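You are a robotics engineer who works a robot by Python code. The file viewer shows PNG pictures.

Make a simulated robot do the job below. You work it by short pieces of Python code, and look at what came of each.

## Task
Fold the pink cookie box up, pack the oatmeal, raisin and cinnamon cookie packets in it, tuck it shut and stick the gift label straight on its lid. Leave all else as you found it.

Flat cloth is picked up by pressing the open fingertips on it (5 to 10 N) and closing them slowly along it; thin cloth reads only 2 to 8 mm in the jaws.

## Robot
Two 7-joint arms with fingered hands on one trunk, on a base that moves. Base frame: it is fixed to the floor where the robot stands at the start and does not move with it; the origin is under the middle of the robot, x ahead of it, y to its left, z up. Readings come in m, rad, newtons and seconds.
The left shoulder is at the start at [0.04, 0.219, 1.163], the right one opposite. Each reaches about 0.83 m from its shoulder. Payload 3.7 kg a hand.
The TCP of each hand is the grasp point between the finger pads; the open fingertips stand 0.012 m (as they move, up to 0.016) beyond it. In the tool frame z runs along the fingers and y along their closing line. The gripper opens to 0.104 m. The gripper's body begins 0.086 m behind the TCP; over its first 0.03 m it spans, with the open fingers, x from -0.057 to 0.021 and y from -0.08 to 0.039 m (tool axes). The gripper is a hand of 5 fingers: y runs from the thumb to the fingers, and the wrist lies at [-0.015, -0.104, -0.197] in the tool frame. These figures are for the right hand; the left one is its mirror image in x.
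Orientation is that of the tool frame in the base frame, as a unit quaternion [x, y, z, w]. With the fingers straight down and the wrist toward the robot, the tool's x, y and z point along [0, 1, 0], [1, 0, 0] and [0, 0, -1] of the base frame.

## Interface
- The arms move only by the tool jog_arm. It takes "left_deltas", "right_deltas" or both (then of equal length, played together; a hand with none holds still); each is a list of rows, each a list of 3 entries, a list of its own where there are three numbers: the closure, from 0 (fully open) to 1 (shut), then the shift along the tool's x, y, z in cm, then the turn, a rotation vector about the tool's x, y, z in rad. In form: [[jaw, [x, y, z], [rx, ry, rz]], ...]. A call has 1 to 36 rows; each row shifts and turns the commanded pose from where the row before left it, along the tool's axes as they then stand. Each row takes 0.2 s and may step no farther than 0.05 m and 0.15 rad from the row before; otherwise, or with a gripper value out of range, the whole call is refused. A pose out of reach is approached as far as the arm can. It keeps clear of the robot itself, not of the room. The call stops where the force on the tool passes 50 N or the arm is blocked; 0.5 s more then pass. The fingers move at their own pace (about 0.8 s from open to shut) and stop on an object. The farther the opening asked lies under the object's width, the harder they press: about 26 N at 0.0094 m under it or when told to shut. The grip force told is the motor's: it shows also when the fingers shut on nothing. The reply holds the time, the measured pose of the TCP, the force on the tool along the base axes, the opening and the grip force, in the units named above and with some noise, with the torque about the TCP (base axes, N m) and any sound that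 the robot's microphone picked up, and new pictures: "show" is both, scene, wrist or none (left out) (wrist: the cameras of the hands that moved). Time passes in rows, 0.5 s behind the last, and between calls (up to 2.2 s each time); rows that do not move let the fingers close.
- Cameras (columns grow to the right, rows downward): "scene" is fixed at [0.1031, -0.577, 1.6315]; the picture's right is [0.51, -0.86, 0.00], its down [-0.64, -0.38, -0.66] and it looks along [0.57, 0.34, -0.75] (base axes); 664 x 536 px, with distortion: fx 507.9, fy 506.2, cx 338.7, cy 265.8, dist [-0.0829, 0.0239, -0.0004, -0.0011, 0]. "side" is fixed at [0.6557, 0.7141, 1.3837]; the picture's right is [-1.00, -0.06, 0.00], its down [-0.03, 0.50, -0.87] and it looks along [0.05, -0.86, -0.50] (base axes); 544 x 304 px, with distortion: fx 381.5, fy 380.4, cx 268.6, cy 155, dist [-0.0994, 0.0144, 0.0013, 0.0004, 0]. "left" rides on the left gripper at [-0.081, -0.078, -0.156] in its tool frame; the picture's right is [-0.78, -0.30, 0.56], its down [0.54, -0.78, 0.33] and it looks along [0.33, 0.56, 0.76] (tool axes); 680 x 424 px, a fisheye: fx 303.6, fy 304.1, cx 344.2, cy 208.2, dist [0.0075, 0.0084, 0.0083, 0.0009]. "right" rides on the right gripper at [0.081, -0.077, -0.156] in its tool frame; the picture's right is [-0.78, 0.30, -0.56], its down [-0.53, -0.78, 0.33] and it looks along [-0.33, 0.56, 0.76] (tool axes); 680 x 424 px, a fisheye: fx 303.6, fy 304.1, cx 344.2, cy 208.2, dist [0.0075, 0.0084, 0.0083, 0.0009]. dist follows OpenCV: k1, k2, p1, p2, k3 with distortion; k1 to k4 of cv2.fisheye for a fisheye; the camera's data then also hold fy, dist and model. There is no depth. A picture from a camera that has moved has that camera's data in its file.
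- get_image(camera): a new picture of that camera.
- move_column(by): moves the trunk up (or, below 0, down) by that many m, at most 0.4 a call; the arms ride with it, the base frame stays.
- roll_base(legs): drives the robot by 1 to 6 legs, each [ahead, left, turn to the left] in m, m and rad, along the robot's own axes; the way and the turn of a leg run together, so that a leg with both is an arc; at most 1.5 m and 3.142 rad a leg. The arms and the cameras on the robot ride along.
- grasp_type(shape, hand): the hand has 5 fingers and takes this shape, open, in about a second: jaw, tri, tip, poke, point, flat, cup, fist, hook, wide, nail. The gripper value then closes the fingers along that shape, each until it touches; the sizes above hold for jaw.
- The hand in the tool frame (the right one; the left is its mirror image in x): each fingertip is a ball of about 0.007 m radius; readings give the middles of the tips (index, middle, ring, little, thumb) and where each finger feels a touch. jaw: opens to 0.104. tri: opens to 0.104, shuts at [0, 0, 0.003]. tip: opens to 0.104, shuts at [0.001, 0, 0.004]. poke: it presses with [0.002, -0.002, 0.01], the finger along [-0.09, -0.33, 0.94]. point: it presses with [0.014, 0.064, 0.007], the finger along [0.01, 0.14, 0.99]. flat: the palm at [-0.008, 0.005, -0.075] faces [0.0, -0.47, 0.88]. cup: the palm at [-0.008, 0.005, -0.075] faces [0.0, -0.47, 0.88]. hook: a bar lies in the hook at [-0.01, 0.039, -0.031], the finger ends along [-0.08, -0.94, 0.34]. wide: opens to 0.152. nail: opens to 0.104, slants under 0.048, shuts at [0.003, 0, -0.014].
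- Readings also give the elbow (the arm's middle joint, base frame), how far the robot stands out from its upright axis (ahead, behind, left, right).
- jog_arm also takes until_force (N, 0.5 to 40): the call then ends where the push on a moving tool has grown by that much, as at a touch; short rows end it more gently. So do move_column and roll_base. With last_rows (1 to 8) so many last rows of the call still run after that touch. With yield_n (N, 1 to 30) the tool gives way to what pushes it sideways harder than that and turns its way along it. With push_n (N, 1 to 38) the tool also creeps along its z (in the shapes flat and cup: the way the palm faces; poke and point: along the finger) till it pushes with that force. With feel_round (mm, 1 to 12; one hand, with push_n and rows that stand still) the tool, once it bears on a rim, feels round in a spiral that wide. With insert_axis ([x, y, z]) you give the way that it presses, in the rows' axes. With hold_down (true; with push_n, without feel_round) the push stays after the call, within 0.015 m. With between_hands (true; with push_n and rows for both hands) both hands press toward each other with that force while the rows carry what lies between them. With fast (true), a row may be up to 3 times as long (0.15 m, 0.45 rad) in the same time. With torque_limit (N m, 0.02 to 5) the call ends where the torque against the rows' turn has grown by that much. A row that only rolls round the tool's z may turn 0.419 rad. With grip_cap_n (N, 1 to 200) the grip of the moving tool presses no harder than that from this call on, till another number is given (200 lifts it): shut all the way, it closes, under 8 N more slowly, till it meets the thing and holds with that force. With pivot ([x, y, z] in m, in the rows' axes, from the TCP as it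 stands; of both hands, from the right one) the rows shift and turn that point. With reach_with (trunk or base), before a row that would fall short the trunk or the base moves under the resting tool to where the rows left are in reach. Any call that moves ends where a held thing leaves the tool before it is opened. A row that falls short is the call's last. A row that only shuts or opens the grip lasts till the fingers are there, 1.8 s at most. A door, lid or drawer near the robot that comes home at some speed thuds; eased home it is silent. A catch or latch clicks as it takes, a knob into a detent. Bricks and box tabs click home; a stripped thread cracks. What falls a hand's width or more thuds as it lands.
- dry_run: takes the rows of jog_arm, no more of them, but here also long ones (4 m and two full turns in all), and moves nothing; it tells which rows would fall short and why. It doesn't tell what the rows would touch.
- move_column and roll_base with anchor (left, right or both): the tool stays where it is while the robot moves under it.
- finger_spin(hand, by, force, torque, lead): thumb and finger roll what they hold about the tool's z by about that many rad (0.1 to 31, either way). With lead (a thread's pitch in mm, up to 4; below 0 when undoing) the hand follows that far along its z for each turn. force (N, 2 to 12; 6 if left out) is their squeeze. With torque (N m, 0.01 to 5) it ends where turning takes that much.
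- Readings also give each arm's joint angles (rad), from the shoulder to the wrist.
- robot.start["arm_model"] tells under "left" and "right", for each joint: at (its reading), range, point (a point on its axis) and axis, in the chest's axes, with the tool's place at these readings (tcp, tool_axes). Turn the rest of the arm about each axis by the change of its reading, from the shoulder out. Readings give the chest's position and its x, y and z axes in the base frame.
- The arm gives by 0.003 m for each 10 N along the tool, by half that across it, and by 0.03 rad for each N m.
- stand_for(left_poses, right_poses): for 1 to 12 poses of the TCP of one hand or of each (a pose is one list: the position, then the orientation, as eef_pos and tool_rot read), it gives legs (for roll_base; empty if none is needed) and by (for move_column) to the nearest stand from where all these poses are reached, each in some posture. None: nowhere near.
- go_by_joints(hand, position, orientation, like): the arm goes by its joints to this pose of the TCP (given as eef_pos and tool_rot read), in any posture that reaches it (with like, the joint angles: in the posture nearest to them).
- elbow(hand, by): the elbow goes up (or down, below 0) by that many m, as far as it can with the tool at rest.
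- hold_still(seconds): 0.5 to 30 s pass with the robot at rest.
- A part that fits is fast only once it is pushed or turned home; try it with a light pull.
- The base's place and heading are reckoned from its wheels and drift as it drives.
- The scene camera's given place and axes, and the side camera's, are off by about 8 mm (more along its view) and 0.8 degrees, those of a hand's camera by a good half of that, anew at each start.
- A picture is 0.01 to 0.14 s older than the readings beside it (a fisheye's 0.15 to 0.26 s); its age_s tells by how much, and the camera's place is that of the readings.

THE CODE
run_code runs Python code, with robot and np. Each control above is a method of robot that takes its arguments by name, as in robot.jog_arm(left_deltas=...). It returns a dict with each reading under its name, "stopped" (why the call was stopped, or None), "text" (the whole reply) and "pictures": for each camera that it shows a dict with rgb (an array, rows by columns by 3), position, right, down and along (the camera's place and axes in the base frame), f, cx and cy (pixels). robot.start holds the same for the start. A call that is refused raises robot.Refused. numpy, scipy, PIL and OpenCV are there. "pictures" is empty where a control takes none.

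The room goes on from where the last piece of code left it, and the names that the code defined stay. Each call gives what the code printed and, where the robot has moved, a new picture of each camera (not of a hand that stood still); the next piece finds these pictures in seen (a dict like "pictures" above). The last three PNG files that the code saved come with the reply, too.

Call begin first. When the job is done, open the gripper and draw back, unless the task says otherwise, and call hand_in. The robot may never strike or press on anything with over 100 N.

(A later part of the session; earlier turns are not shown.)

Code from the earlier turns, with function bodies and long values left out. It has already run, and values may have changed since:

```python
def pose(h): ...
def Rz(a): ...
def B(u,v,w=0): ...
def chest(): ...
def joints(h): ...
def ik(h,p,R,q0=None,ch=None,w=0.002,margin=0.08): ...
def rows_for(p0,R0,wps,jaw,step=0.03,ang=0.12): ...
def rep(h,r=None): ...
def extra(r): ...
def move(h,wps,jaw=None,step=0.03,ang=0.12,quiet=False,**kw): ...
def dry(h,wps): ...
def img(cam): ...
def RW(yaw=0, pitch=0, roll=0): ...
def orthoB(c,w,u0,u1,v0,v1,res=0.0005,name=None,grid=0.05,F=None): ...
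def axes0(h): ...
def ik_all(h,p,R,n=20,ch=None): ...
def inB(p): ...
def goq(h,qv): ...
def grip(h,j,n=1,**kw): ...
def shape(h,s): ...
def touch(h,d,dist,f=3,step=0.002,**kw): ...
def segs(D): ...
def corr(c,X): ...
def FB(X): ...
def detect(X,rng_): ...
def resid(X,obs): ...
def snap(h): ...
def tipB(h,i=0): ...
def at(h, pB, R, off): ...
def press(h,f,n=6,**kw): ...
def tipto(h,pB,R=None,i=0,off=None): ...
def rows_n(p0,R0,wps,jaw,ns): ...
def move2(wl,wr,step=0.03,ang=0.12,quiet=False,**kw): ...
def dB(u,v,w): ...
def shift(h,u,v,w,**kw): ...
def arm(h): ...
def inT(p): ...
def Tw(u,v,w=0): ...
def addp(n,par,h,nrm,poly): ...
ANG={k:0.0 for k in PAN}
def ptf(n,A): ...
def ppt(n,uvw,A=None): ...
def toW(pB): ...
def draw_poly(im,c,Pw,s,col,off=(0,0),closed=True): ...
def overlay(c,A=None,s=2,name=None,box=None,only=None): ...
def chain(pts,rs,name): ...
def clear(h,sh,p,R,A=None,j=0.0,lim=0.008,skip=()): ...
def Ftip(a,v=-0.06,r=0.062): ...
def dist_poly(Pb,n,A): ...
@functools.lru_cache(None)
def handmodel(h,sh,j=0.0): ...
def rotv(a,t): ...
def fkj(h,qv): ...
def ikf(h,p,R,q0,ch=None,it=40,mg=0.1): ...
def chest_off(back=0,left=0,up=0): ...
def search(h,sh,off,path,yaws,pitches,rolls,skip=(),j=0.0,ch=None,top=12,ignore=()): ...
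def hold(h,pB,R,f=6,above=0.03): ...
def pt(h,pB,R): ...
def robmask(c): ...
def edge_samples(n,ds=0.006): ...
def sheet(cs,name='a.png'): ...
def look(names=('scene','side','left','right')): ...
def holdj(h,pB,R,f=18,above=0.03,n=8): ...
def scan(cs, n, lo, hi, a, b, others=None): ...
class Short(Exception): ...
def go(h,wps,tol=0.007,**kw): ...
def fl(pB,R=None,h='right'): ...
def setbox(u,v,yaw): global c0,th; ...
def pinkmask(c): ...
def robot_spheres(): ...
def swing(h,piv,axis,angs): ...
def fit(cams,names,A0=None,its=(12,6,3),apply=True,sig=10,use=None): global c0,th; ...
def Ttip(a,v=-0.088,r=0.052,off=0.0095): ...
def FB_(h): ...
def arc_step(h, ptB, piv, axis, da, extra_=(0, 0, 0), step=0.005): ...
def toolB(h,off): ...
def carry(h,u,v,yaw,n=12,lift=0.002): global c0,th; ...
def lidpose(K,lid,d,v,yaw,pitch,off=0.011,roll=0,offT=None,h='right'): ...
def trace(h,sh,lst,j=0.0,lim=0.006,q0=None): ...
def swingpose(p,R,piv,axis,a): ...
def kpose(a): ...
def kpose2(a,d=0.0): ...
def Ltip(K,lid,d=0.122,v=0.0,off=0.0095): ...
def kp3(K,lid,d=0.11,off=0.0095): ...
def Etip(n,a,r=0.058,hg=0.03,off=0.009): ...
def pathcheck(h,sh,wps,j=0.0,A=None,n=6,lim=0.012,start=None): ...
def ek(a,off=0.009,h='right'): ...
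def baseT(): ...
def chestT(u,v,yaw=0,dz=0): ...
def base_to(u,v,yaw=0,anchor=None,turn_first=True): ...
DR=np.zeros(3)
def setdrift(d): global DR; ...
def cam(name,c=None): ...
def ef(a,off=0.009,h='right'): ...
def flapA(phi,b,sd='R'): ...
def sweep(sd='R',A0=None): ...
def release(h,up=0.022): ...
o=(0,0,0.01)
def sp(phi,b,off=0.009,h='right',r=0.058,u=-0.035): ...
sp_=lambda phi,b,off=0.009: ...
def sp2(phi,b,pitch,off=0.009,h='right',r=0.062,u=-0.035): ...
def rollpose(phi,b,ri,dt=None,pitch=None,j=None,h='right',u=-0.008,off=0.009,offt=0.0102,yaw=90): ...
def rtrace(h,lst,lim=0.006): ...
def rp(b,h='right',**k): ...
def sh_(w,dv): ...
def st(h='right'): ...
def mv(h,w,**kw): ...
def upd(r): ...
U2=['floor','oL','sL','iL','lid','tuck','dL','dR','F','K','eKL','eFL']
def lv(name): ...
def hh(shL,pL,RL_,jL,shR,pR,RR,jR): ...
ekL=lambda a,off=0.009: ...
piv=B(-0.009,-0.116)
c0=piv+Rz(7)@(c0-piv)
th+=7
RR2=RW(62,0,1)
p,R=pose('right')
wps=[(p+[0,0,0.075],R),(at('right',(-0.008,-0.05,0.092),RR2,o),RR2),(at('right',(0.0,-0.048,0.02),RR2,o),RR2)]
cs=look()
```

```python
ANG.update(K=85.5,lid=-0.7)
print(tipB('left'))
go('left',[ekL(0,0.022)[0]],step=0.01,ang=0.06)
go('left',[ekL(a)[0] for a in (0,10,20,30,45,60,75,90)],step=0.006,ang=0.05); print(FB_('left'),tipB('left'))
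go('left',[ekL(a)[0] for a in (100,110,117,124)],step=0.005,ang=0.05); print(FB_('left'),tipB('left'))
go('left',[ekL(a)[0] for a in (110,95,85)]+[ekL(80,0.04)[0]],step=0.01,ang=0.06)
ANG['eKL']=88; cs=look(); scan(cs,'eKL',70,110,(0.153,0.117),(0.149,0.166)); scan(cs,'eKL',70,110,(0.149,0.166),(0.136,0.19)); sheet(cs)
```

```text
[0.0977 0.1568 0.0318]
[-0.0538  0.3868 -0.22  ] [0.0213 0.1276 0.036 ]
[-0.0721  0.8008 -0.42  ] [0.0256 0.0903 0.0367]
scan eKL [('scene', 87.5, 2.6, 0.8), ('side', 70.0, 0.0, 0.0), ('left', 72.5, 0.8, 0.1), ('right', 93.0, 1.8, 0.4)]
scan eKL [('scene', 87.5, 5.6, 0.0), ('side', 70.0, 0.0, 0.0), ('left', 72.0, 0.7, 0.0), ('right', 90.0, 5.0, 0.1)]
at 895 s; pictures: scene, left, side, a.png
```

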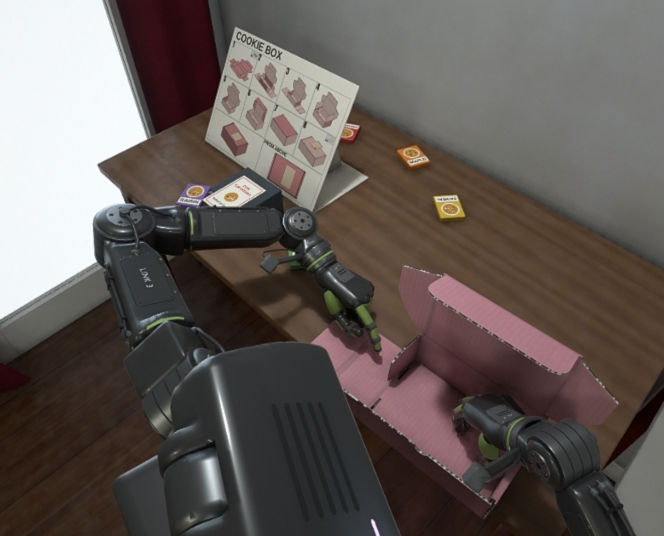

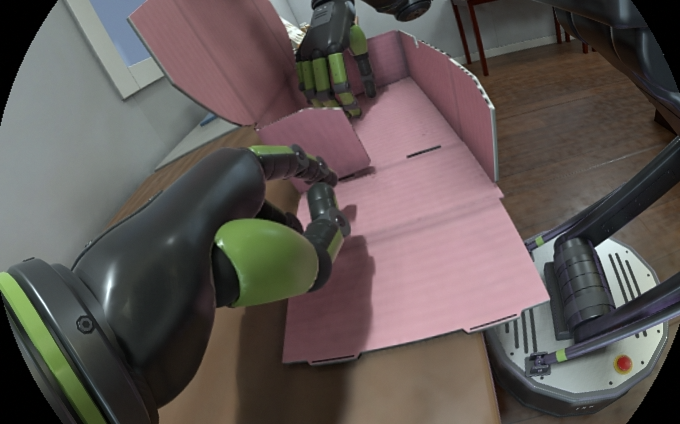

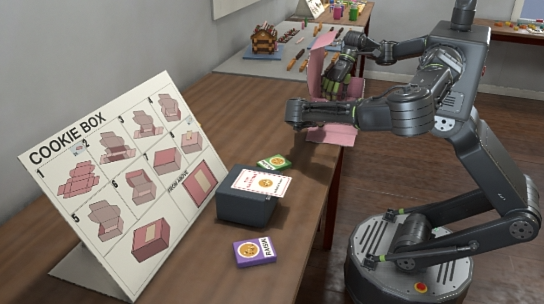

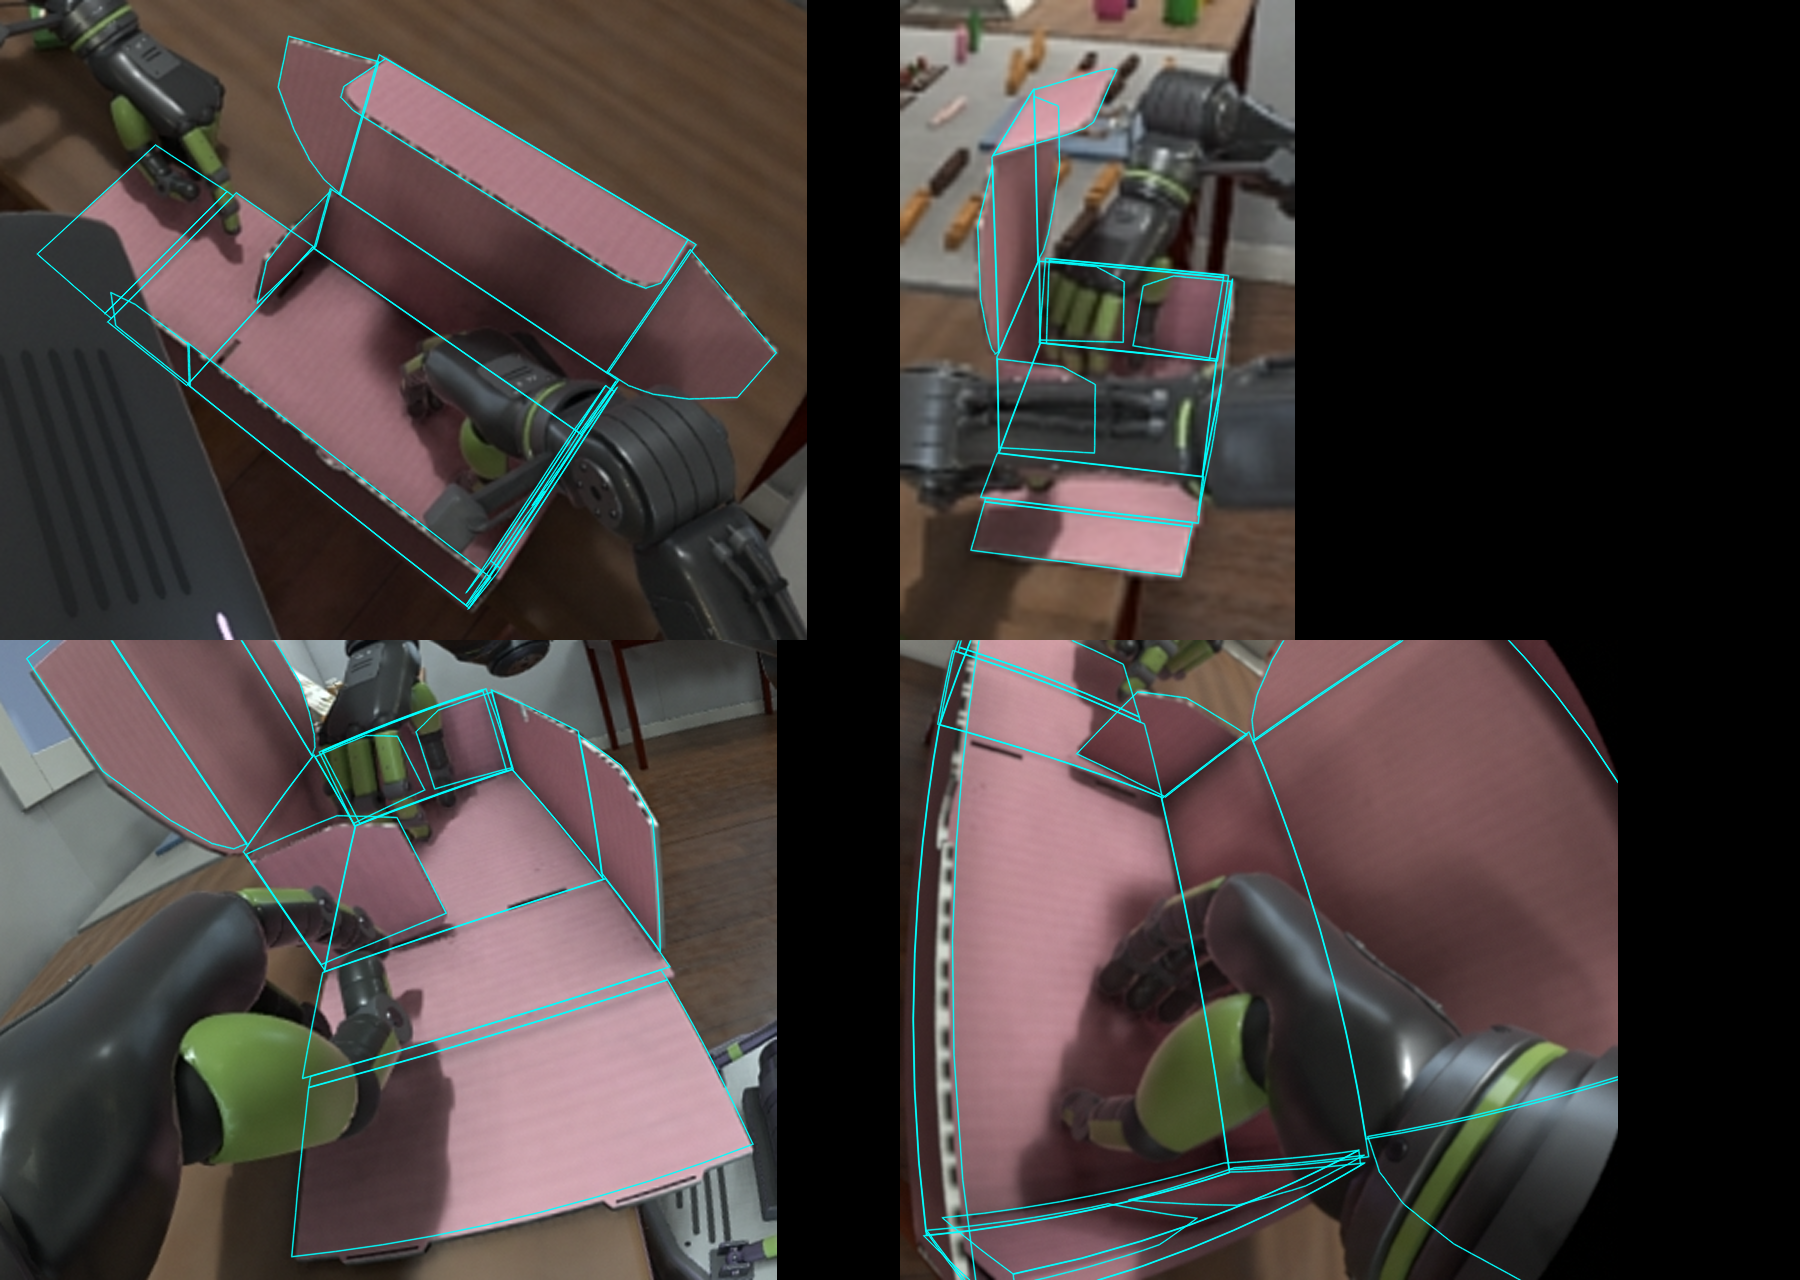

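```python
wps=[pt('left',(0.01,0.24,0.06),RW(-72,20,-12)),pt('left',(-0.02,0.25,0.10),RW(-62,20,-3))]
pathcheck('left','point',wps)
go('left',wps,step=0.025,ang=0.1)
ch=chestT(-0.66,-0.12,2); print(ikf('left',*pose('left'),joints('left'),ch),ikf('right',*pose('right'),joints('right'),ch))
base_to(-0.66,-0.12,2,anchor='both'); rep('right'); arm('left'); arm('right')
cs=look(); fit(cs[:2],['u','v','yaw','K','lid'],apply=True,use=U2); fit(cs[3:],['u','v'],apply=False,use=U2); fit(cs[2:3],['u','v'],apply=False,use=U2)
efL=lambda a,off=0.009: ef(a,off,'left')
trace('left','point',[efL(0,0.028)]+[efL(a) for a in (0,45,90,110,125)],lim=0.012)
wps=[pt('left',(-0.11,0.22,0.085),RW(-58,22,6)),efL(0,0.028)[0]]
pathcheck('left','point',wps)
r=dry('left',wps+[efL(a)[0] for a in (0,20,45,70,90,110,125)])
```

```text
seg 0 {} ik 0.0002 [ 0.95  1.9  -1.3   1.94  2.76 -1.02 -1.45]
 seg 1 {} ik 0.0001 [ 1.11  2.26 -1.38  2.24  2.76 -0.83 -1.41]
(array([ 0.9527,  1.1457, -0.6921,  1.4516,  2.0935, -1.2472, -0.9286]), 3.8264014985565704e-05) (array([ 1.1822,  0.4348, -1.0331,  1.4524,  1.326 , -1.2362, -0.2365]), 0.00010277363406227618)
   > right_still pressing with: 20
   > right_touch: [-, [-0.0111, 0.0284, 0.0125], -, -, [0.0035, -0.0361, 0.0112]]
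base [-0.66  -0.118  1.904] None
right p [ 0.4729 -0.5922  0.8538] F [6.1, 2.2, 19.1] M [-0.34, 0.25, 0.11] gap 0.0478 gf 0.1 stop None
left q [ 1.045  1.204 -0.852  1.468  2.183 -1.185 -0.969] elbowB [-0.376  0.508  0.173] wristB [-0.09   0.471  0.227]
right q [ 1.173  0.429 -1.014  1.463  1.312 -1.25  -0.239] elbowB [-0.233 -0.341  0.124] wristB [-0.033 -0.143  0.207]
fit u=-0.1(0.2) v=-0.5(0.3) yaw=0.1(0.1) K=85.1(0.4) lid=0.0(0.7) n 578 med 0.35
box in table frame [-0.1212 -0.0879  0.    ] 2.93
fit u=1.8(0.2) v=1.0(0.8) n 137 med 0.28
fit u=1.7(0.3) v=3.6(0.6) n 206 med 0.23
{} {} [ 0.68  1.52 -0.95  2.18  1.87 -0.39 -0.7 ] 0.0 elbT [-0.61  0.42  0.21] wrT [-0.37  0.27  0.15]
{} {'eFL': ('i2', 1)} [ 0.71  1.46 -0.93  2.11  1.84 -0.45 -0.69] 0.0 elbT [-0.6   0.42  0.19] wrT [-0.35  0.27  0.15]
{'eFL': 45} {'eFL': ('i2', 1)} [ 0.81  1.21 -0.89  1.79  2.06 -0.77 -0.89] 0.0 elbT [-0.54  0.4   0.15] wrT [-0.27  0.29  0.15]
{'eFL': 90} {'eFL': ('i2', 0)} [ 0.95  0.92 -0.9   1.43  2.14 -1.12 -1.02] 0.0 elbT [-0.46  0.35  0.12] wrT [-0.18  0.27  0.14]
{'eFL': 110} {'eFL': ('i2', 0)} [ 1.    0.81 -0.92  1.3   2.16 -1.24 -1.05] 0.0 elbT [-0.44  0.33  0.11] wrT [-0.15  0.26  0.13]
{'eFL': 125} {'eFL': ('i2', 0), 'eKL': ('m0', 11)} [ 1.03  0.74 -0.94  1.22  2.18 -1.32 -1.07] 0.0 elbT [-0.42  0.31  0.11] wrT [-0.13  0.24  0.13]
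 seg 0 {} ik 0.0001 [ 0.79  1.66 -0.9   2.1   2.28 -0.58 -0.97]
 seg 1 {} ik 0.0002 [ 0.71  1.53 -0.97  2.18  1.87 -0.39 -0.71]
every row is in reach
left fingertips at the last pose, as now bent (base frame): [[0.468, -0.454, 0.88], [0.503, -0.37, 0.895], [0.519, -0.366, 0.896], [0.532, -0.366, 0.897], [0.47, -0.414, 0.892]]
at 905 s; pictures: scene, right, left, side
```

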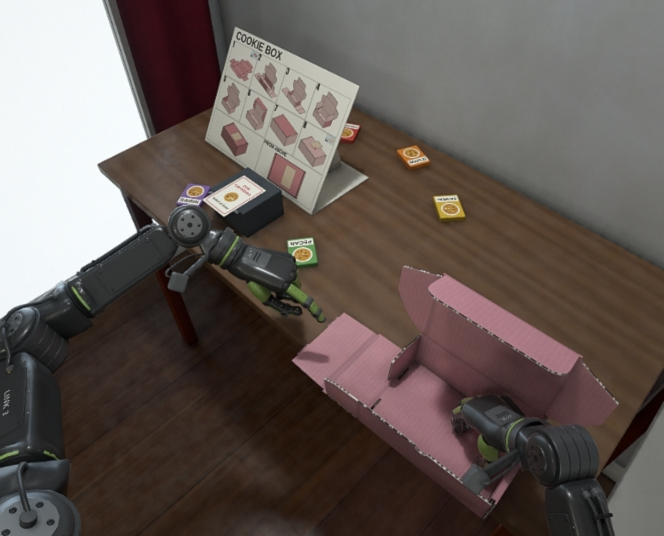

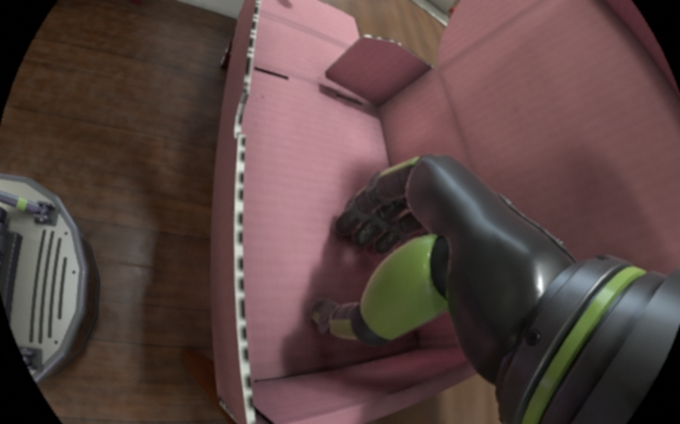

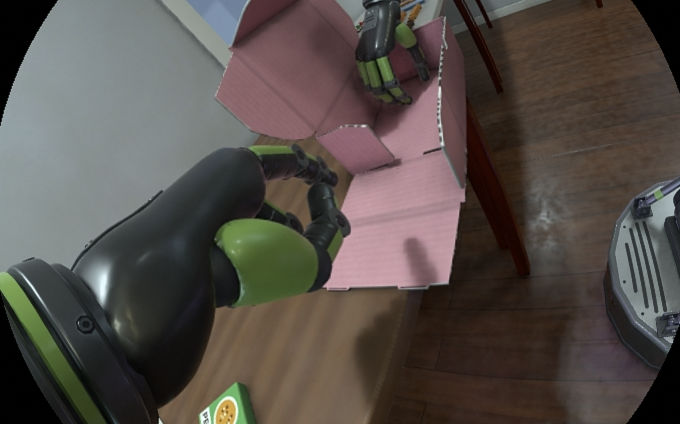

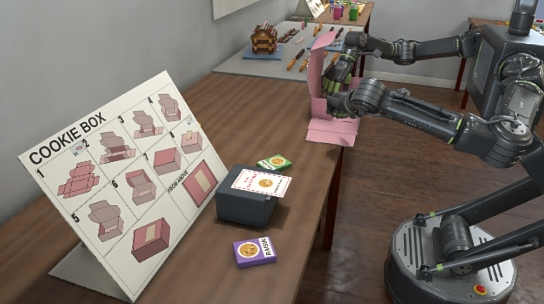

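```python
setdrift(DR+dB(0.0018,0.002,0))
go('left',[pt('left',(-0.11,0.22,0.085),RW(-58,22,6)),efL(0,0.028)[0]],step=0.02,ang=0.1)
go('left',[efL(a)[0] for a in (0,10,20,30,45,60,75,90)],step=0.006,ang=0.05); print(FB_('left'),tipB('left'))
go('left',[efL(a)[0] for a in (100,110,117,124)],step=0.005,ang=0.05); print(FB_('left'),tipB('left'))
go('left',[efL(a)[0] for a in (110,95,85)]+[efL(85,0.045)[0]],step=0.01,ang=0.06)
ANG['eFL']=88; cs=look(); scan(cs,'F',78,98,(-.153,-.11),(-.153,.11)); scan(cs,'eFL',70,110,(-0.151,0.117),(-0.148,0.166)); scan(cs,'eFL',70,110,(-0.148,0.166),(-0.135,0.19)); sheet(cs)
def spL(phi,b,off=0.009,r=0.062):
    A=flapA(phi,b,'L'); tot=phi+b
    R=RW(-np.interp(tot,[0,30,80,200],[40,45,68,72]),np.interp(tot,[0,40,117,200],[50,45,32,8]),-np.interp(tot,[0,117],[0,8]))
    u=np.interp(tot,[0,60,117],[-0.056,-0.05,-0.035])
    return pt('left',ppt('iL',(u,0.204+r,-off),A),R),A
seq=[(0,0),(5,8),(12,14),(25,16),(40,16),(55,16),(70,16),(85,16),(89,35),(89,65),(89,90)]
trace('left','point',[spL(0,0,0.022)]+[spL(*a) for a in seq],lim=0.012)
wps=[pt('left',(-0.07,0.26,0.05),RW(-55,28,0)),pt('left',(-0.10,0.295,0.01),RW(-45,42,0)),pt('left',(-0.085,0.29,-0.022),RW(-40,50,0)),spL(0,0,0.022)[0]]
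pathcheck('left','point',wps)
r=dry('left',wps+[spL(*a)[0] for a in seq[::2]])
sweep('L')
```

```text
[ 0.1147  0.7344 -0.11  ] [-0.0198  0.1259  0.0363]
[ 0.8098  0.826  -0.38  ] [-0.0246  0.0893  0.0381]
scan F [('scene', 86.5, 7.2, 0.0), ('side', 87.0, 10.5, 0.9), ('left', 89.5, 24.2, 9.7), ('right', 87.5, 22.8, 0.1)]
scan eFL [('scene', 89.0, 16.5, 4.5), ('side', 70.0, 0.0, 0.0), ('left', 75.5, 2.8, 0.1), ('right', 91.5, 0.6, 0.0)]
scan eFL [('scene', 88.5, 10.2, 0.0), ('side', 70.0, 0.0, 0.0), ('left', 70.0, 0.0, 0.0), ('right', 90.0, 2.4, 0.0)]
{} {'iL': ('i1', 4)} [-0.25  0.98 -0.03  1.69  2.74 -0.58 -1.87] 0.0 elbT [-0.66  0.37  0.05] wrT [-0.38  0.36 -0.02]
{} {'iL': ('i1', -8)} [-0.27  1.   -0.01  1.72  2.75 -0.56 -1.85] 0.0 elbT [-0.66  0.37  0.06] wrT [-0.38  0.36 -0.01]
{'oL': 5, 'sL': 4, 'iL': 4} {'iL': ('i1', -5)} [-0.25  1.1  -0.02  1.74  2.76 -0.57 -1.77] 0.0 elbT [-0.65  0.39  0.08] wrT [-0.37  0.37  0.02]
{'oL': 12, 'sL': 7, 'iL': 7} {'iL': ('i1', -1)} [-0.21  1.19 -0.03  1.76  2.76 -0.59 -1.68] 0.0 elbT [-0.64  0.4   0.1 ] wrT [-0.36  0.37  0.05]
{'oL': 25, 'sL': 8, 'iL': 8} {'iL': ('i2', 0)} [-0.    1.28 -0.18  1.73  2.74 -0.68 -1.55] 0.0 elbT [-0.62  0.41  0.13] wrT [-0.33  0.38  0.09]
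{'oL': 40, 'sL': 8, 'iL': 8} {'iL': ('i2', 0)} [ 0.35  1.28 -0.4   1.69  2.61 -0.82 -1.35] 0.0 elbT [-0.59  0.41  0.14] wrT [-0.3   0.37  0.13]
{'oL': 55, 'sL': 8, 'iL': 8} {'iL': ('i2', 0)} [ 0.63  1.18 -0.54  1.62  2.45 -0.98 -1.16] 0.0 elbT [-0.55  0.4   0.13] wrT [-0.26  0.35  0.17]
{'oL': 70, 'sL': 8, 'iL': 8} {'iL': ('i2', 0)} [ 0.82  1.08 -0.63  1.59  2.34 -1.07 -1.03] 0.0 elbT [-0.51  0.38  0.13] wrT [-0.23  0.32  0.19]
{'oL': 85, 'sL': 8, 'iL': 8} {'iL': ('i2', 0)} [ 0.92  1.02 -0.71  1.62  2.24 -1.05 -0.89] 0.0 elbT [-0.49  0.37  0.13] wrT [-0.22  0.28  0.21]
{'oL': 89, 'sL': 18, 'iL': 18} {'iL': ('i2', 0)} [ 1.03  0.94 -0.79  1.62  2.13 -1.07 -0.77] 0.0 elbT [-0.46  0.36  0.14] wrT [-0.2   0.25  0.22]
{'oL': 89, 'sL': 32, 'iL': 32} {'iL': ('i2', 0)} [ 1.14  0.88 -0.91  1.62  1.99 -1.12 -0.63] 0.0 elbT [-0.44  0.34  0.15] wrT [-0.19  0.21  0.24]
{'oL': 89, 'sL': 45, 'iL': 45} {'iL': ('i2', 1)} [ 1.2   0.82 -0.99  1.59  1.9  -1.18 -0.56] 0.0 elbT [-0.42  0.33  0.15] wrT [-0.18  0.18  0.24]
 seg 0 {} ik 0.0002 [ 0.51  1.51 -0.73  1.78  2.6  -0.69 -1.35]
 seg 1 {} ik 0.0007 [-0.59  1.15  0.32  1.8   2.67 -0.67 -1.66]
 seg 2 {} ik 0.0 [-0.4   0.93  0.16  1.7   2.67 -0.68 -1.82]
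 seg 3 {'iL': ('i1', 4)} ik 0.0001 [-0.25  0.93  0.02  1.69  2.63 -0.6  -1.79]
every row is in reach
left fingertips at the last pose, as now bent (base frame): [[0.454, -0.486, 0.938], [0.474, -0.403, 0.973], [0.489, -0.397, 0.976], [0.501, -0.395, 0.979], [0.45, -0.45, 0.957]]
(40, 27) end [0.071 0.214 0.124] {'dL': 43.8, 'lid': 77.4} | signed [0.0077 0.0123 0.0165]
(50, 27) end [0.071 0.19  0.139] {'dL': 22.4, 'lid': 64.8} | signed [0.0085 0.0134 0.0178]
(60, 27) end [0.071 0.165 0.149] {'dL': 14.9, 'lid': 51.8} | signed [0.0093 0.0142 0.0186]
(70, 27) end [0.071 0.139 0.155] {'dL': 12.1, 'lid': 34.2} | signed [0.0098 0.0147 0.0191]
(80, 27) end [0.071 0.112 0.156] {'dL': 10.6, 'lid': 18.3} | signed [0.0101 0.0149 0.0192]
(88, 27) end [0.071 0.09  0.153] {'dL': 10.2, 'lid': 12.9} | signed [0.0102 0.0148 0.019 ]
(89, 40) end [0.071 0.072 0.143] {'dL': 10.2, 'lid': 11.6} | signed [0.0102 0.0144 0.0181]
(89, 55) end [0.071 0.057 0.129] {'dL': 10.2, 'lid': 11.1} | signed [0.0102 0.0137 0.0169]
(89, 70) end [0.071 0.047 0.111] {'dL': 10.1, 'lid': 10.7} | signed [0.0101 0.0129 0.0154]
(89, 85) end [0.071 0.042 0.092] {'dL': 10.1, 'lid': 10.5} | signed [0.0101 0.012  0.0138]
at 919 s; pictures: scene, left, side, a.png
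```

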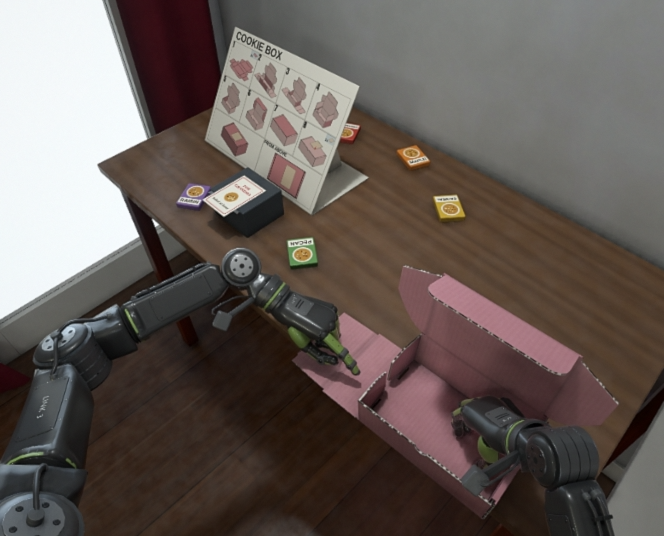

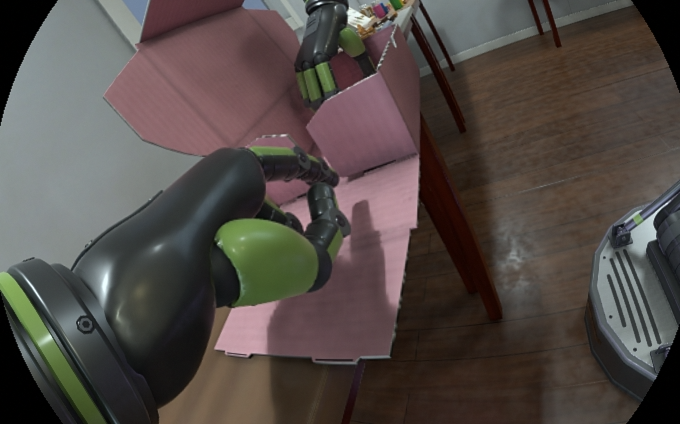

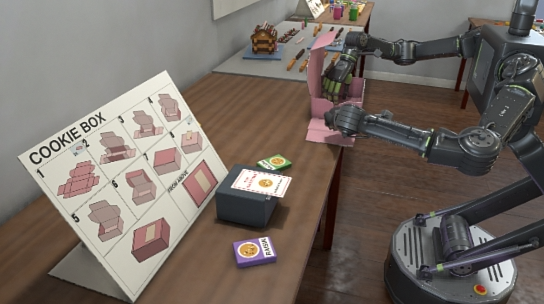

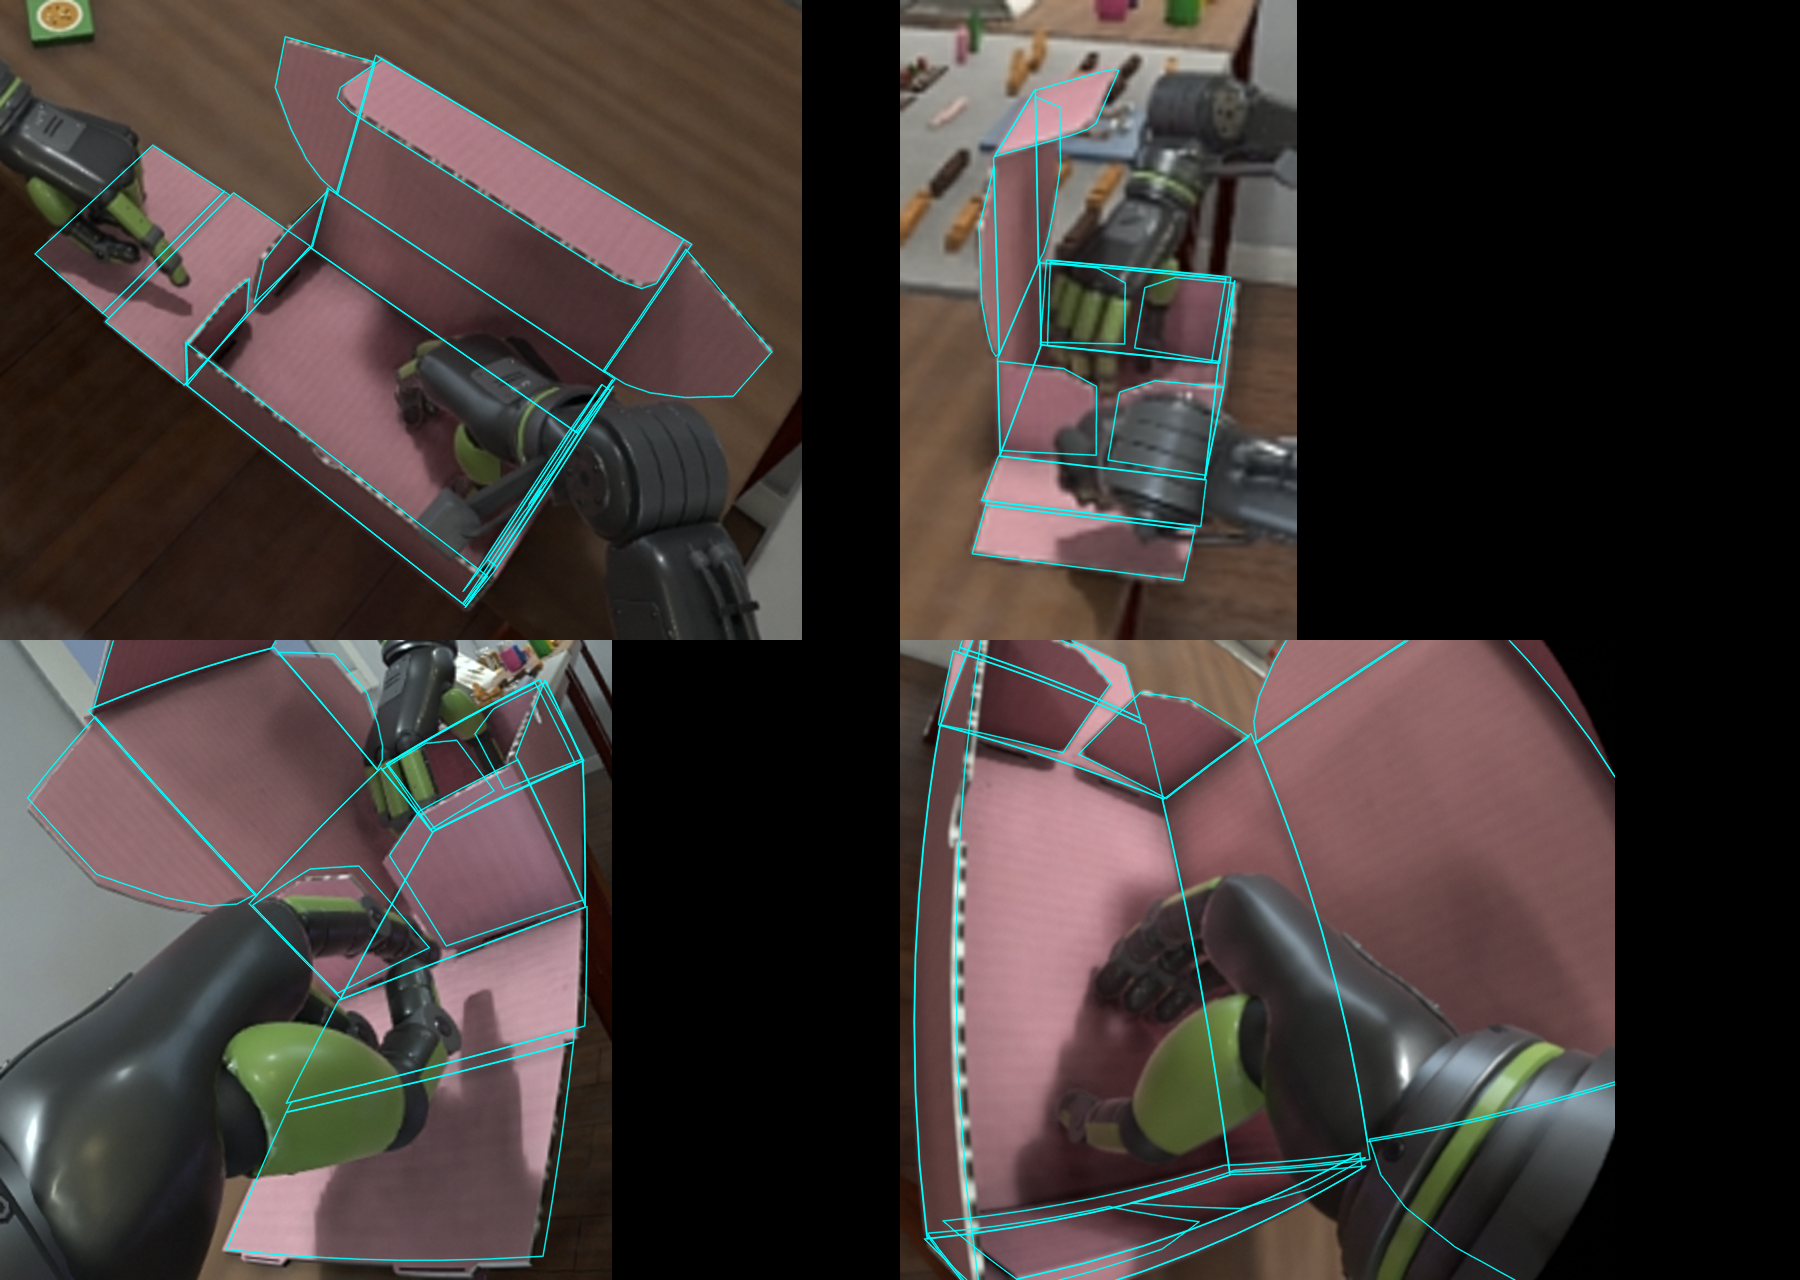

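```python
ANG['eFL']=89
wps=[pt('left',(-0.07,0.26,0.05),RW(-55,28,0)),pt('left',(-0.10,0.295,0.01),RW(-45,42,0)),pt('left',(-0.088,0.293,-0.027),RW(-40,50,0))]
go('left',wps,step=0.02,ang=0.1); print(tipB('left'))
go('left',[spL(0,0,0.027)[0]],step=0.01); print(tipB('left'),FB_('left'))
go('left',[spL(*a)[0] for a in [(0,0),(5,8),(12,14),(25,16),(35,16),(45,16)]],step=0.008,ang=0.05); print(FB_('left'),tipB('left'))
ANG.update(flapA(45,16,'L')); cs=look(); sheet(cs)
```

```text
[-0.0892  0.2933 -0.0263]
[-0.0561  0.2667 -0.0239] [-0.0444  0.073  -0.03  ]
[ 0.2943  0.8602 -0.35  ] [-0.0503  0.2155  0.1117]
at 931 s; pictures: scene, left, side, a.png
```

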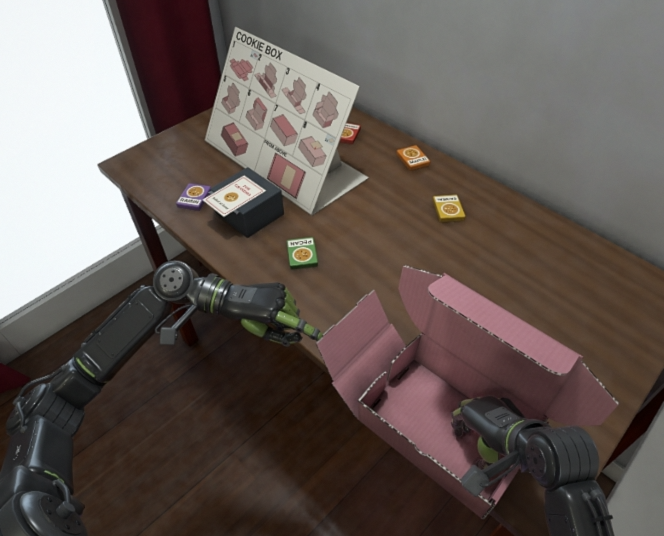

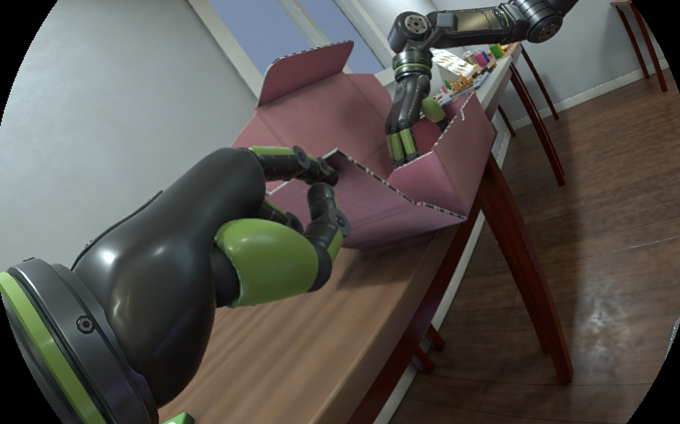

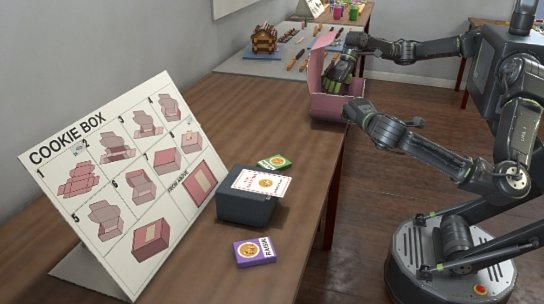

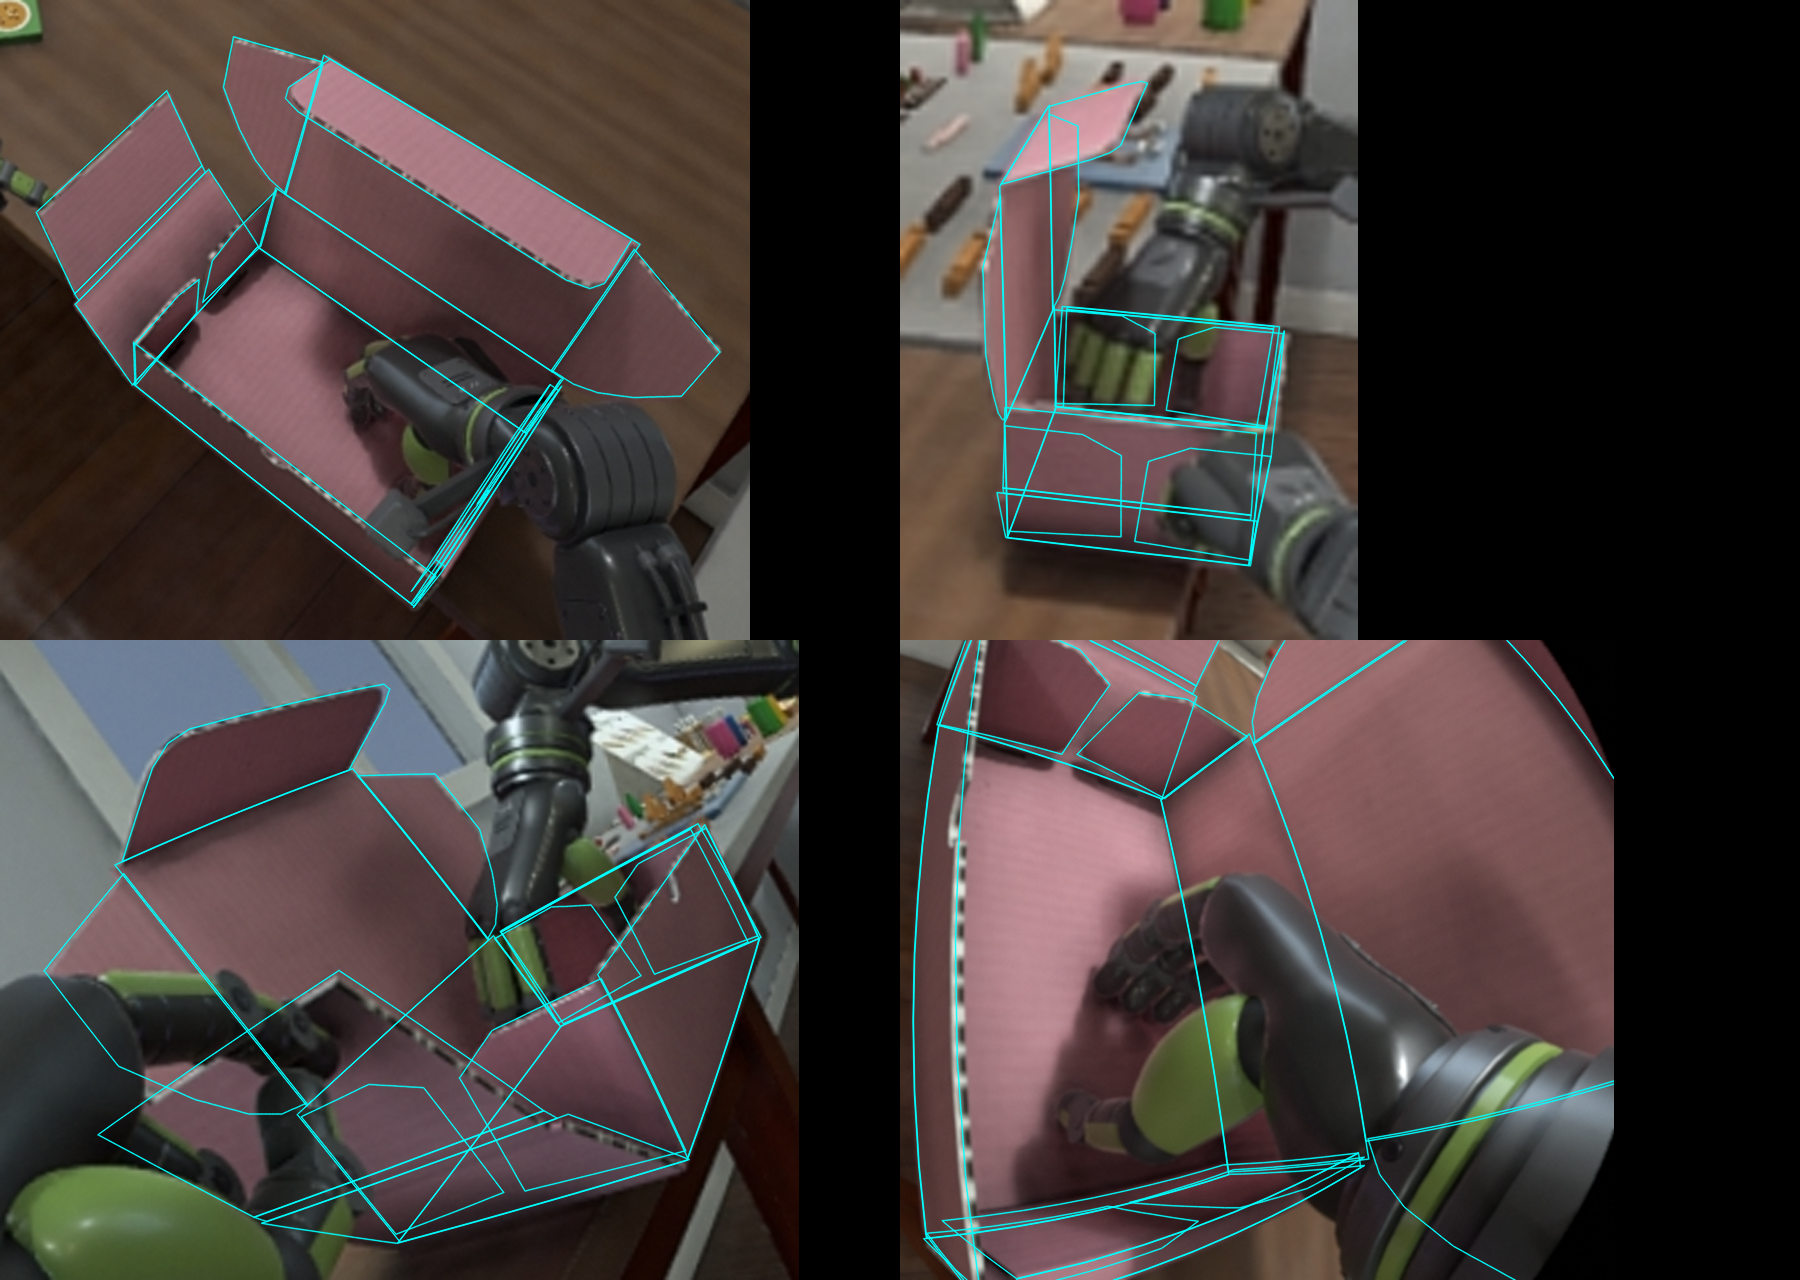

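```python
go('left',[spL(*a)[0] for a in [(55,16),(65,16),(75,16),(85,16),(89,22),(89,35)]],step=0.007,ang=0.05); print(FB_('left'),tipB('left'))
go('left',[spL(*a)[0] for a in [(89,50),(89,65),(89,80),(89,90)]],step=0.007,ang=0.05); print(FB_('left'),tipB('left'))
s2=lambda *a,**k: sp2(*a,h='left',**k)[0]
go('left',[s2(90,100,5),s2(90,112,-4),s2(90,122,-12)],step=0.006,ang=0.05); print(FB_('left'),tipB('left'))
ANG.update(flapA(89,122,'L')); cs=look(); sheet(cs,'b.png')
go('left',[s2(88,105,2),s2(82,88,14),s2(72,75,24),s2(64,62,30),s2(58,55,32,0.03)],step=0.01,ang=0.06); print(FB_('left'),tipB('left'))
ANG.update(flapA(66,82,'L')); cs=look(); fit(cs[:3],['oL','iL','K','lid'],apply=True); sheet(cs)
```

```text
[-0.6089  2.0218  0.29  ] [-0.0358  0.093   0.1431]
[ 0.4855 -0.0908  1.49  ] [-0.0355  0.0531  0.0964]
[-0.581  -0.6909  1.19  ] [-0.0339  0.0557  0.0576]
[-0.0486  0.2554 -0.09  ] [-0.0357  0.1662  0.1422]
fit oL=67.3(0.2) iL=42.0(5.2) K=85.6(0.5) lid=-0.1(0.8) n 862 med 0.47
box in table frame [-0.1212 -0.0879  0.    ] 2.93
at 948 s; pictures: scene, left, side, b.png, a.png
```

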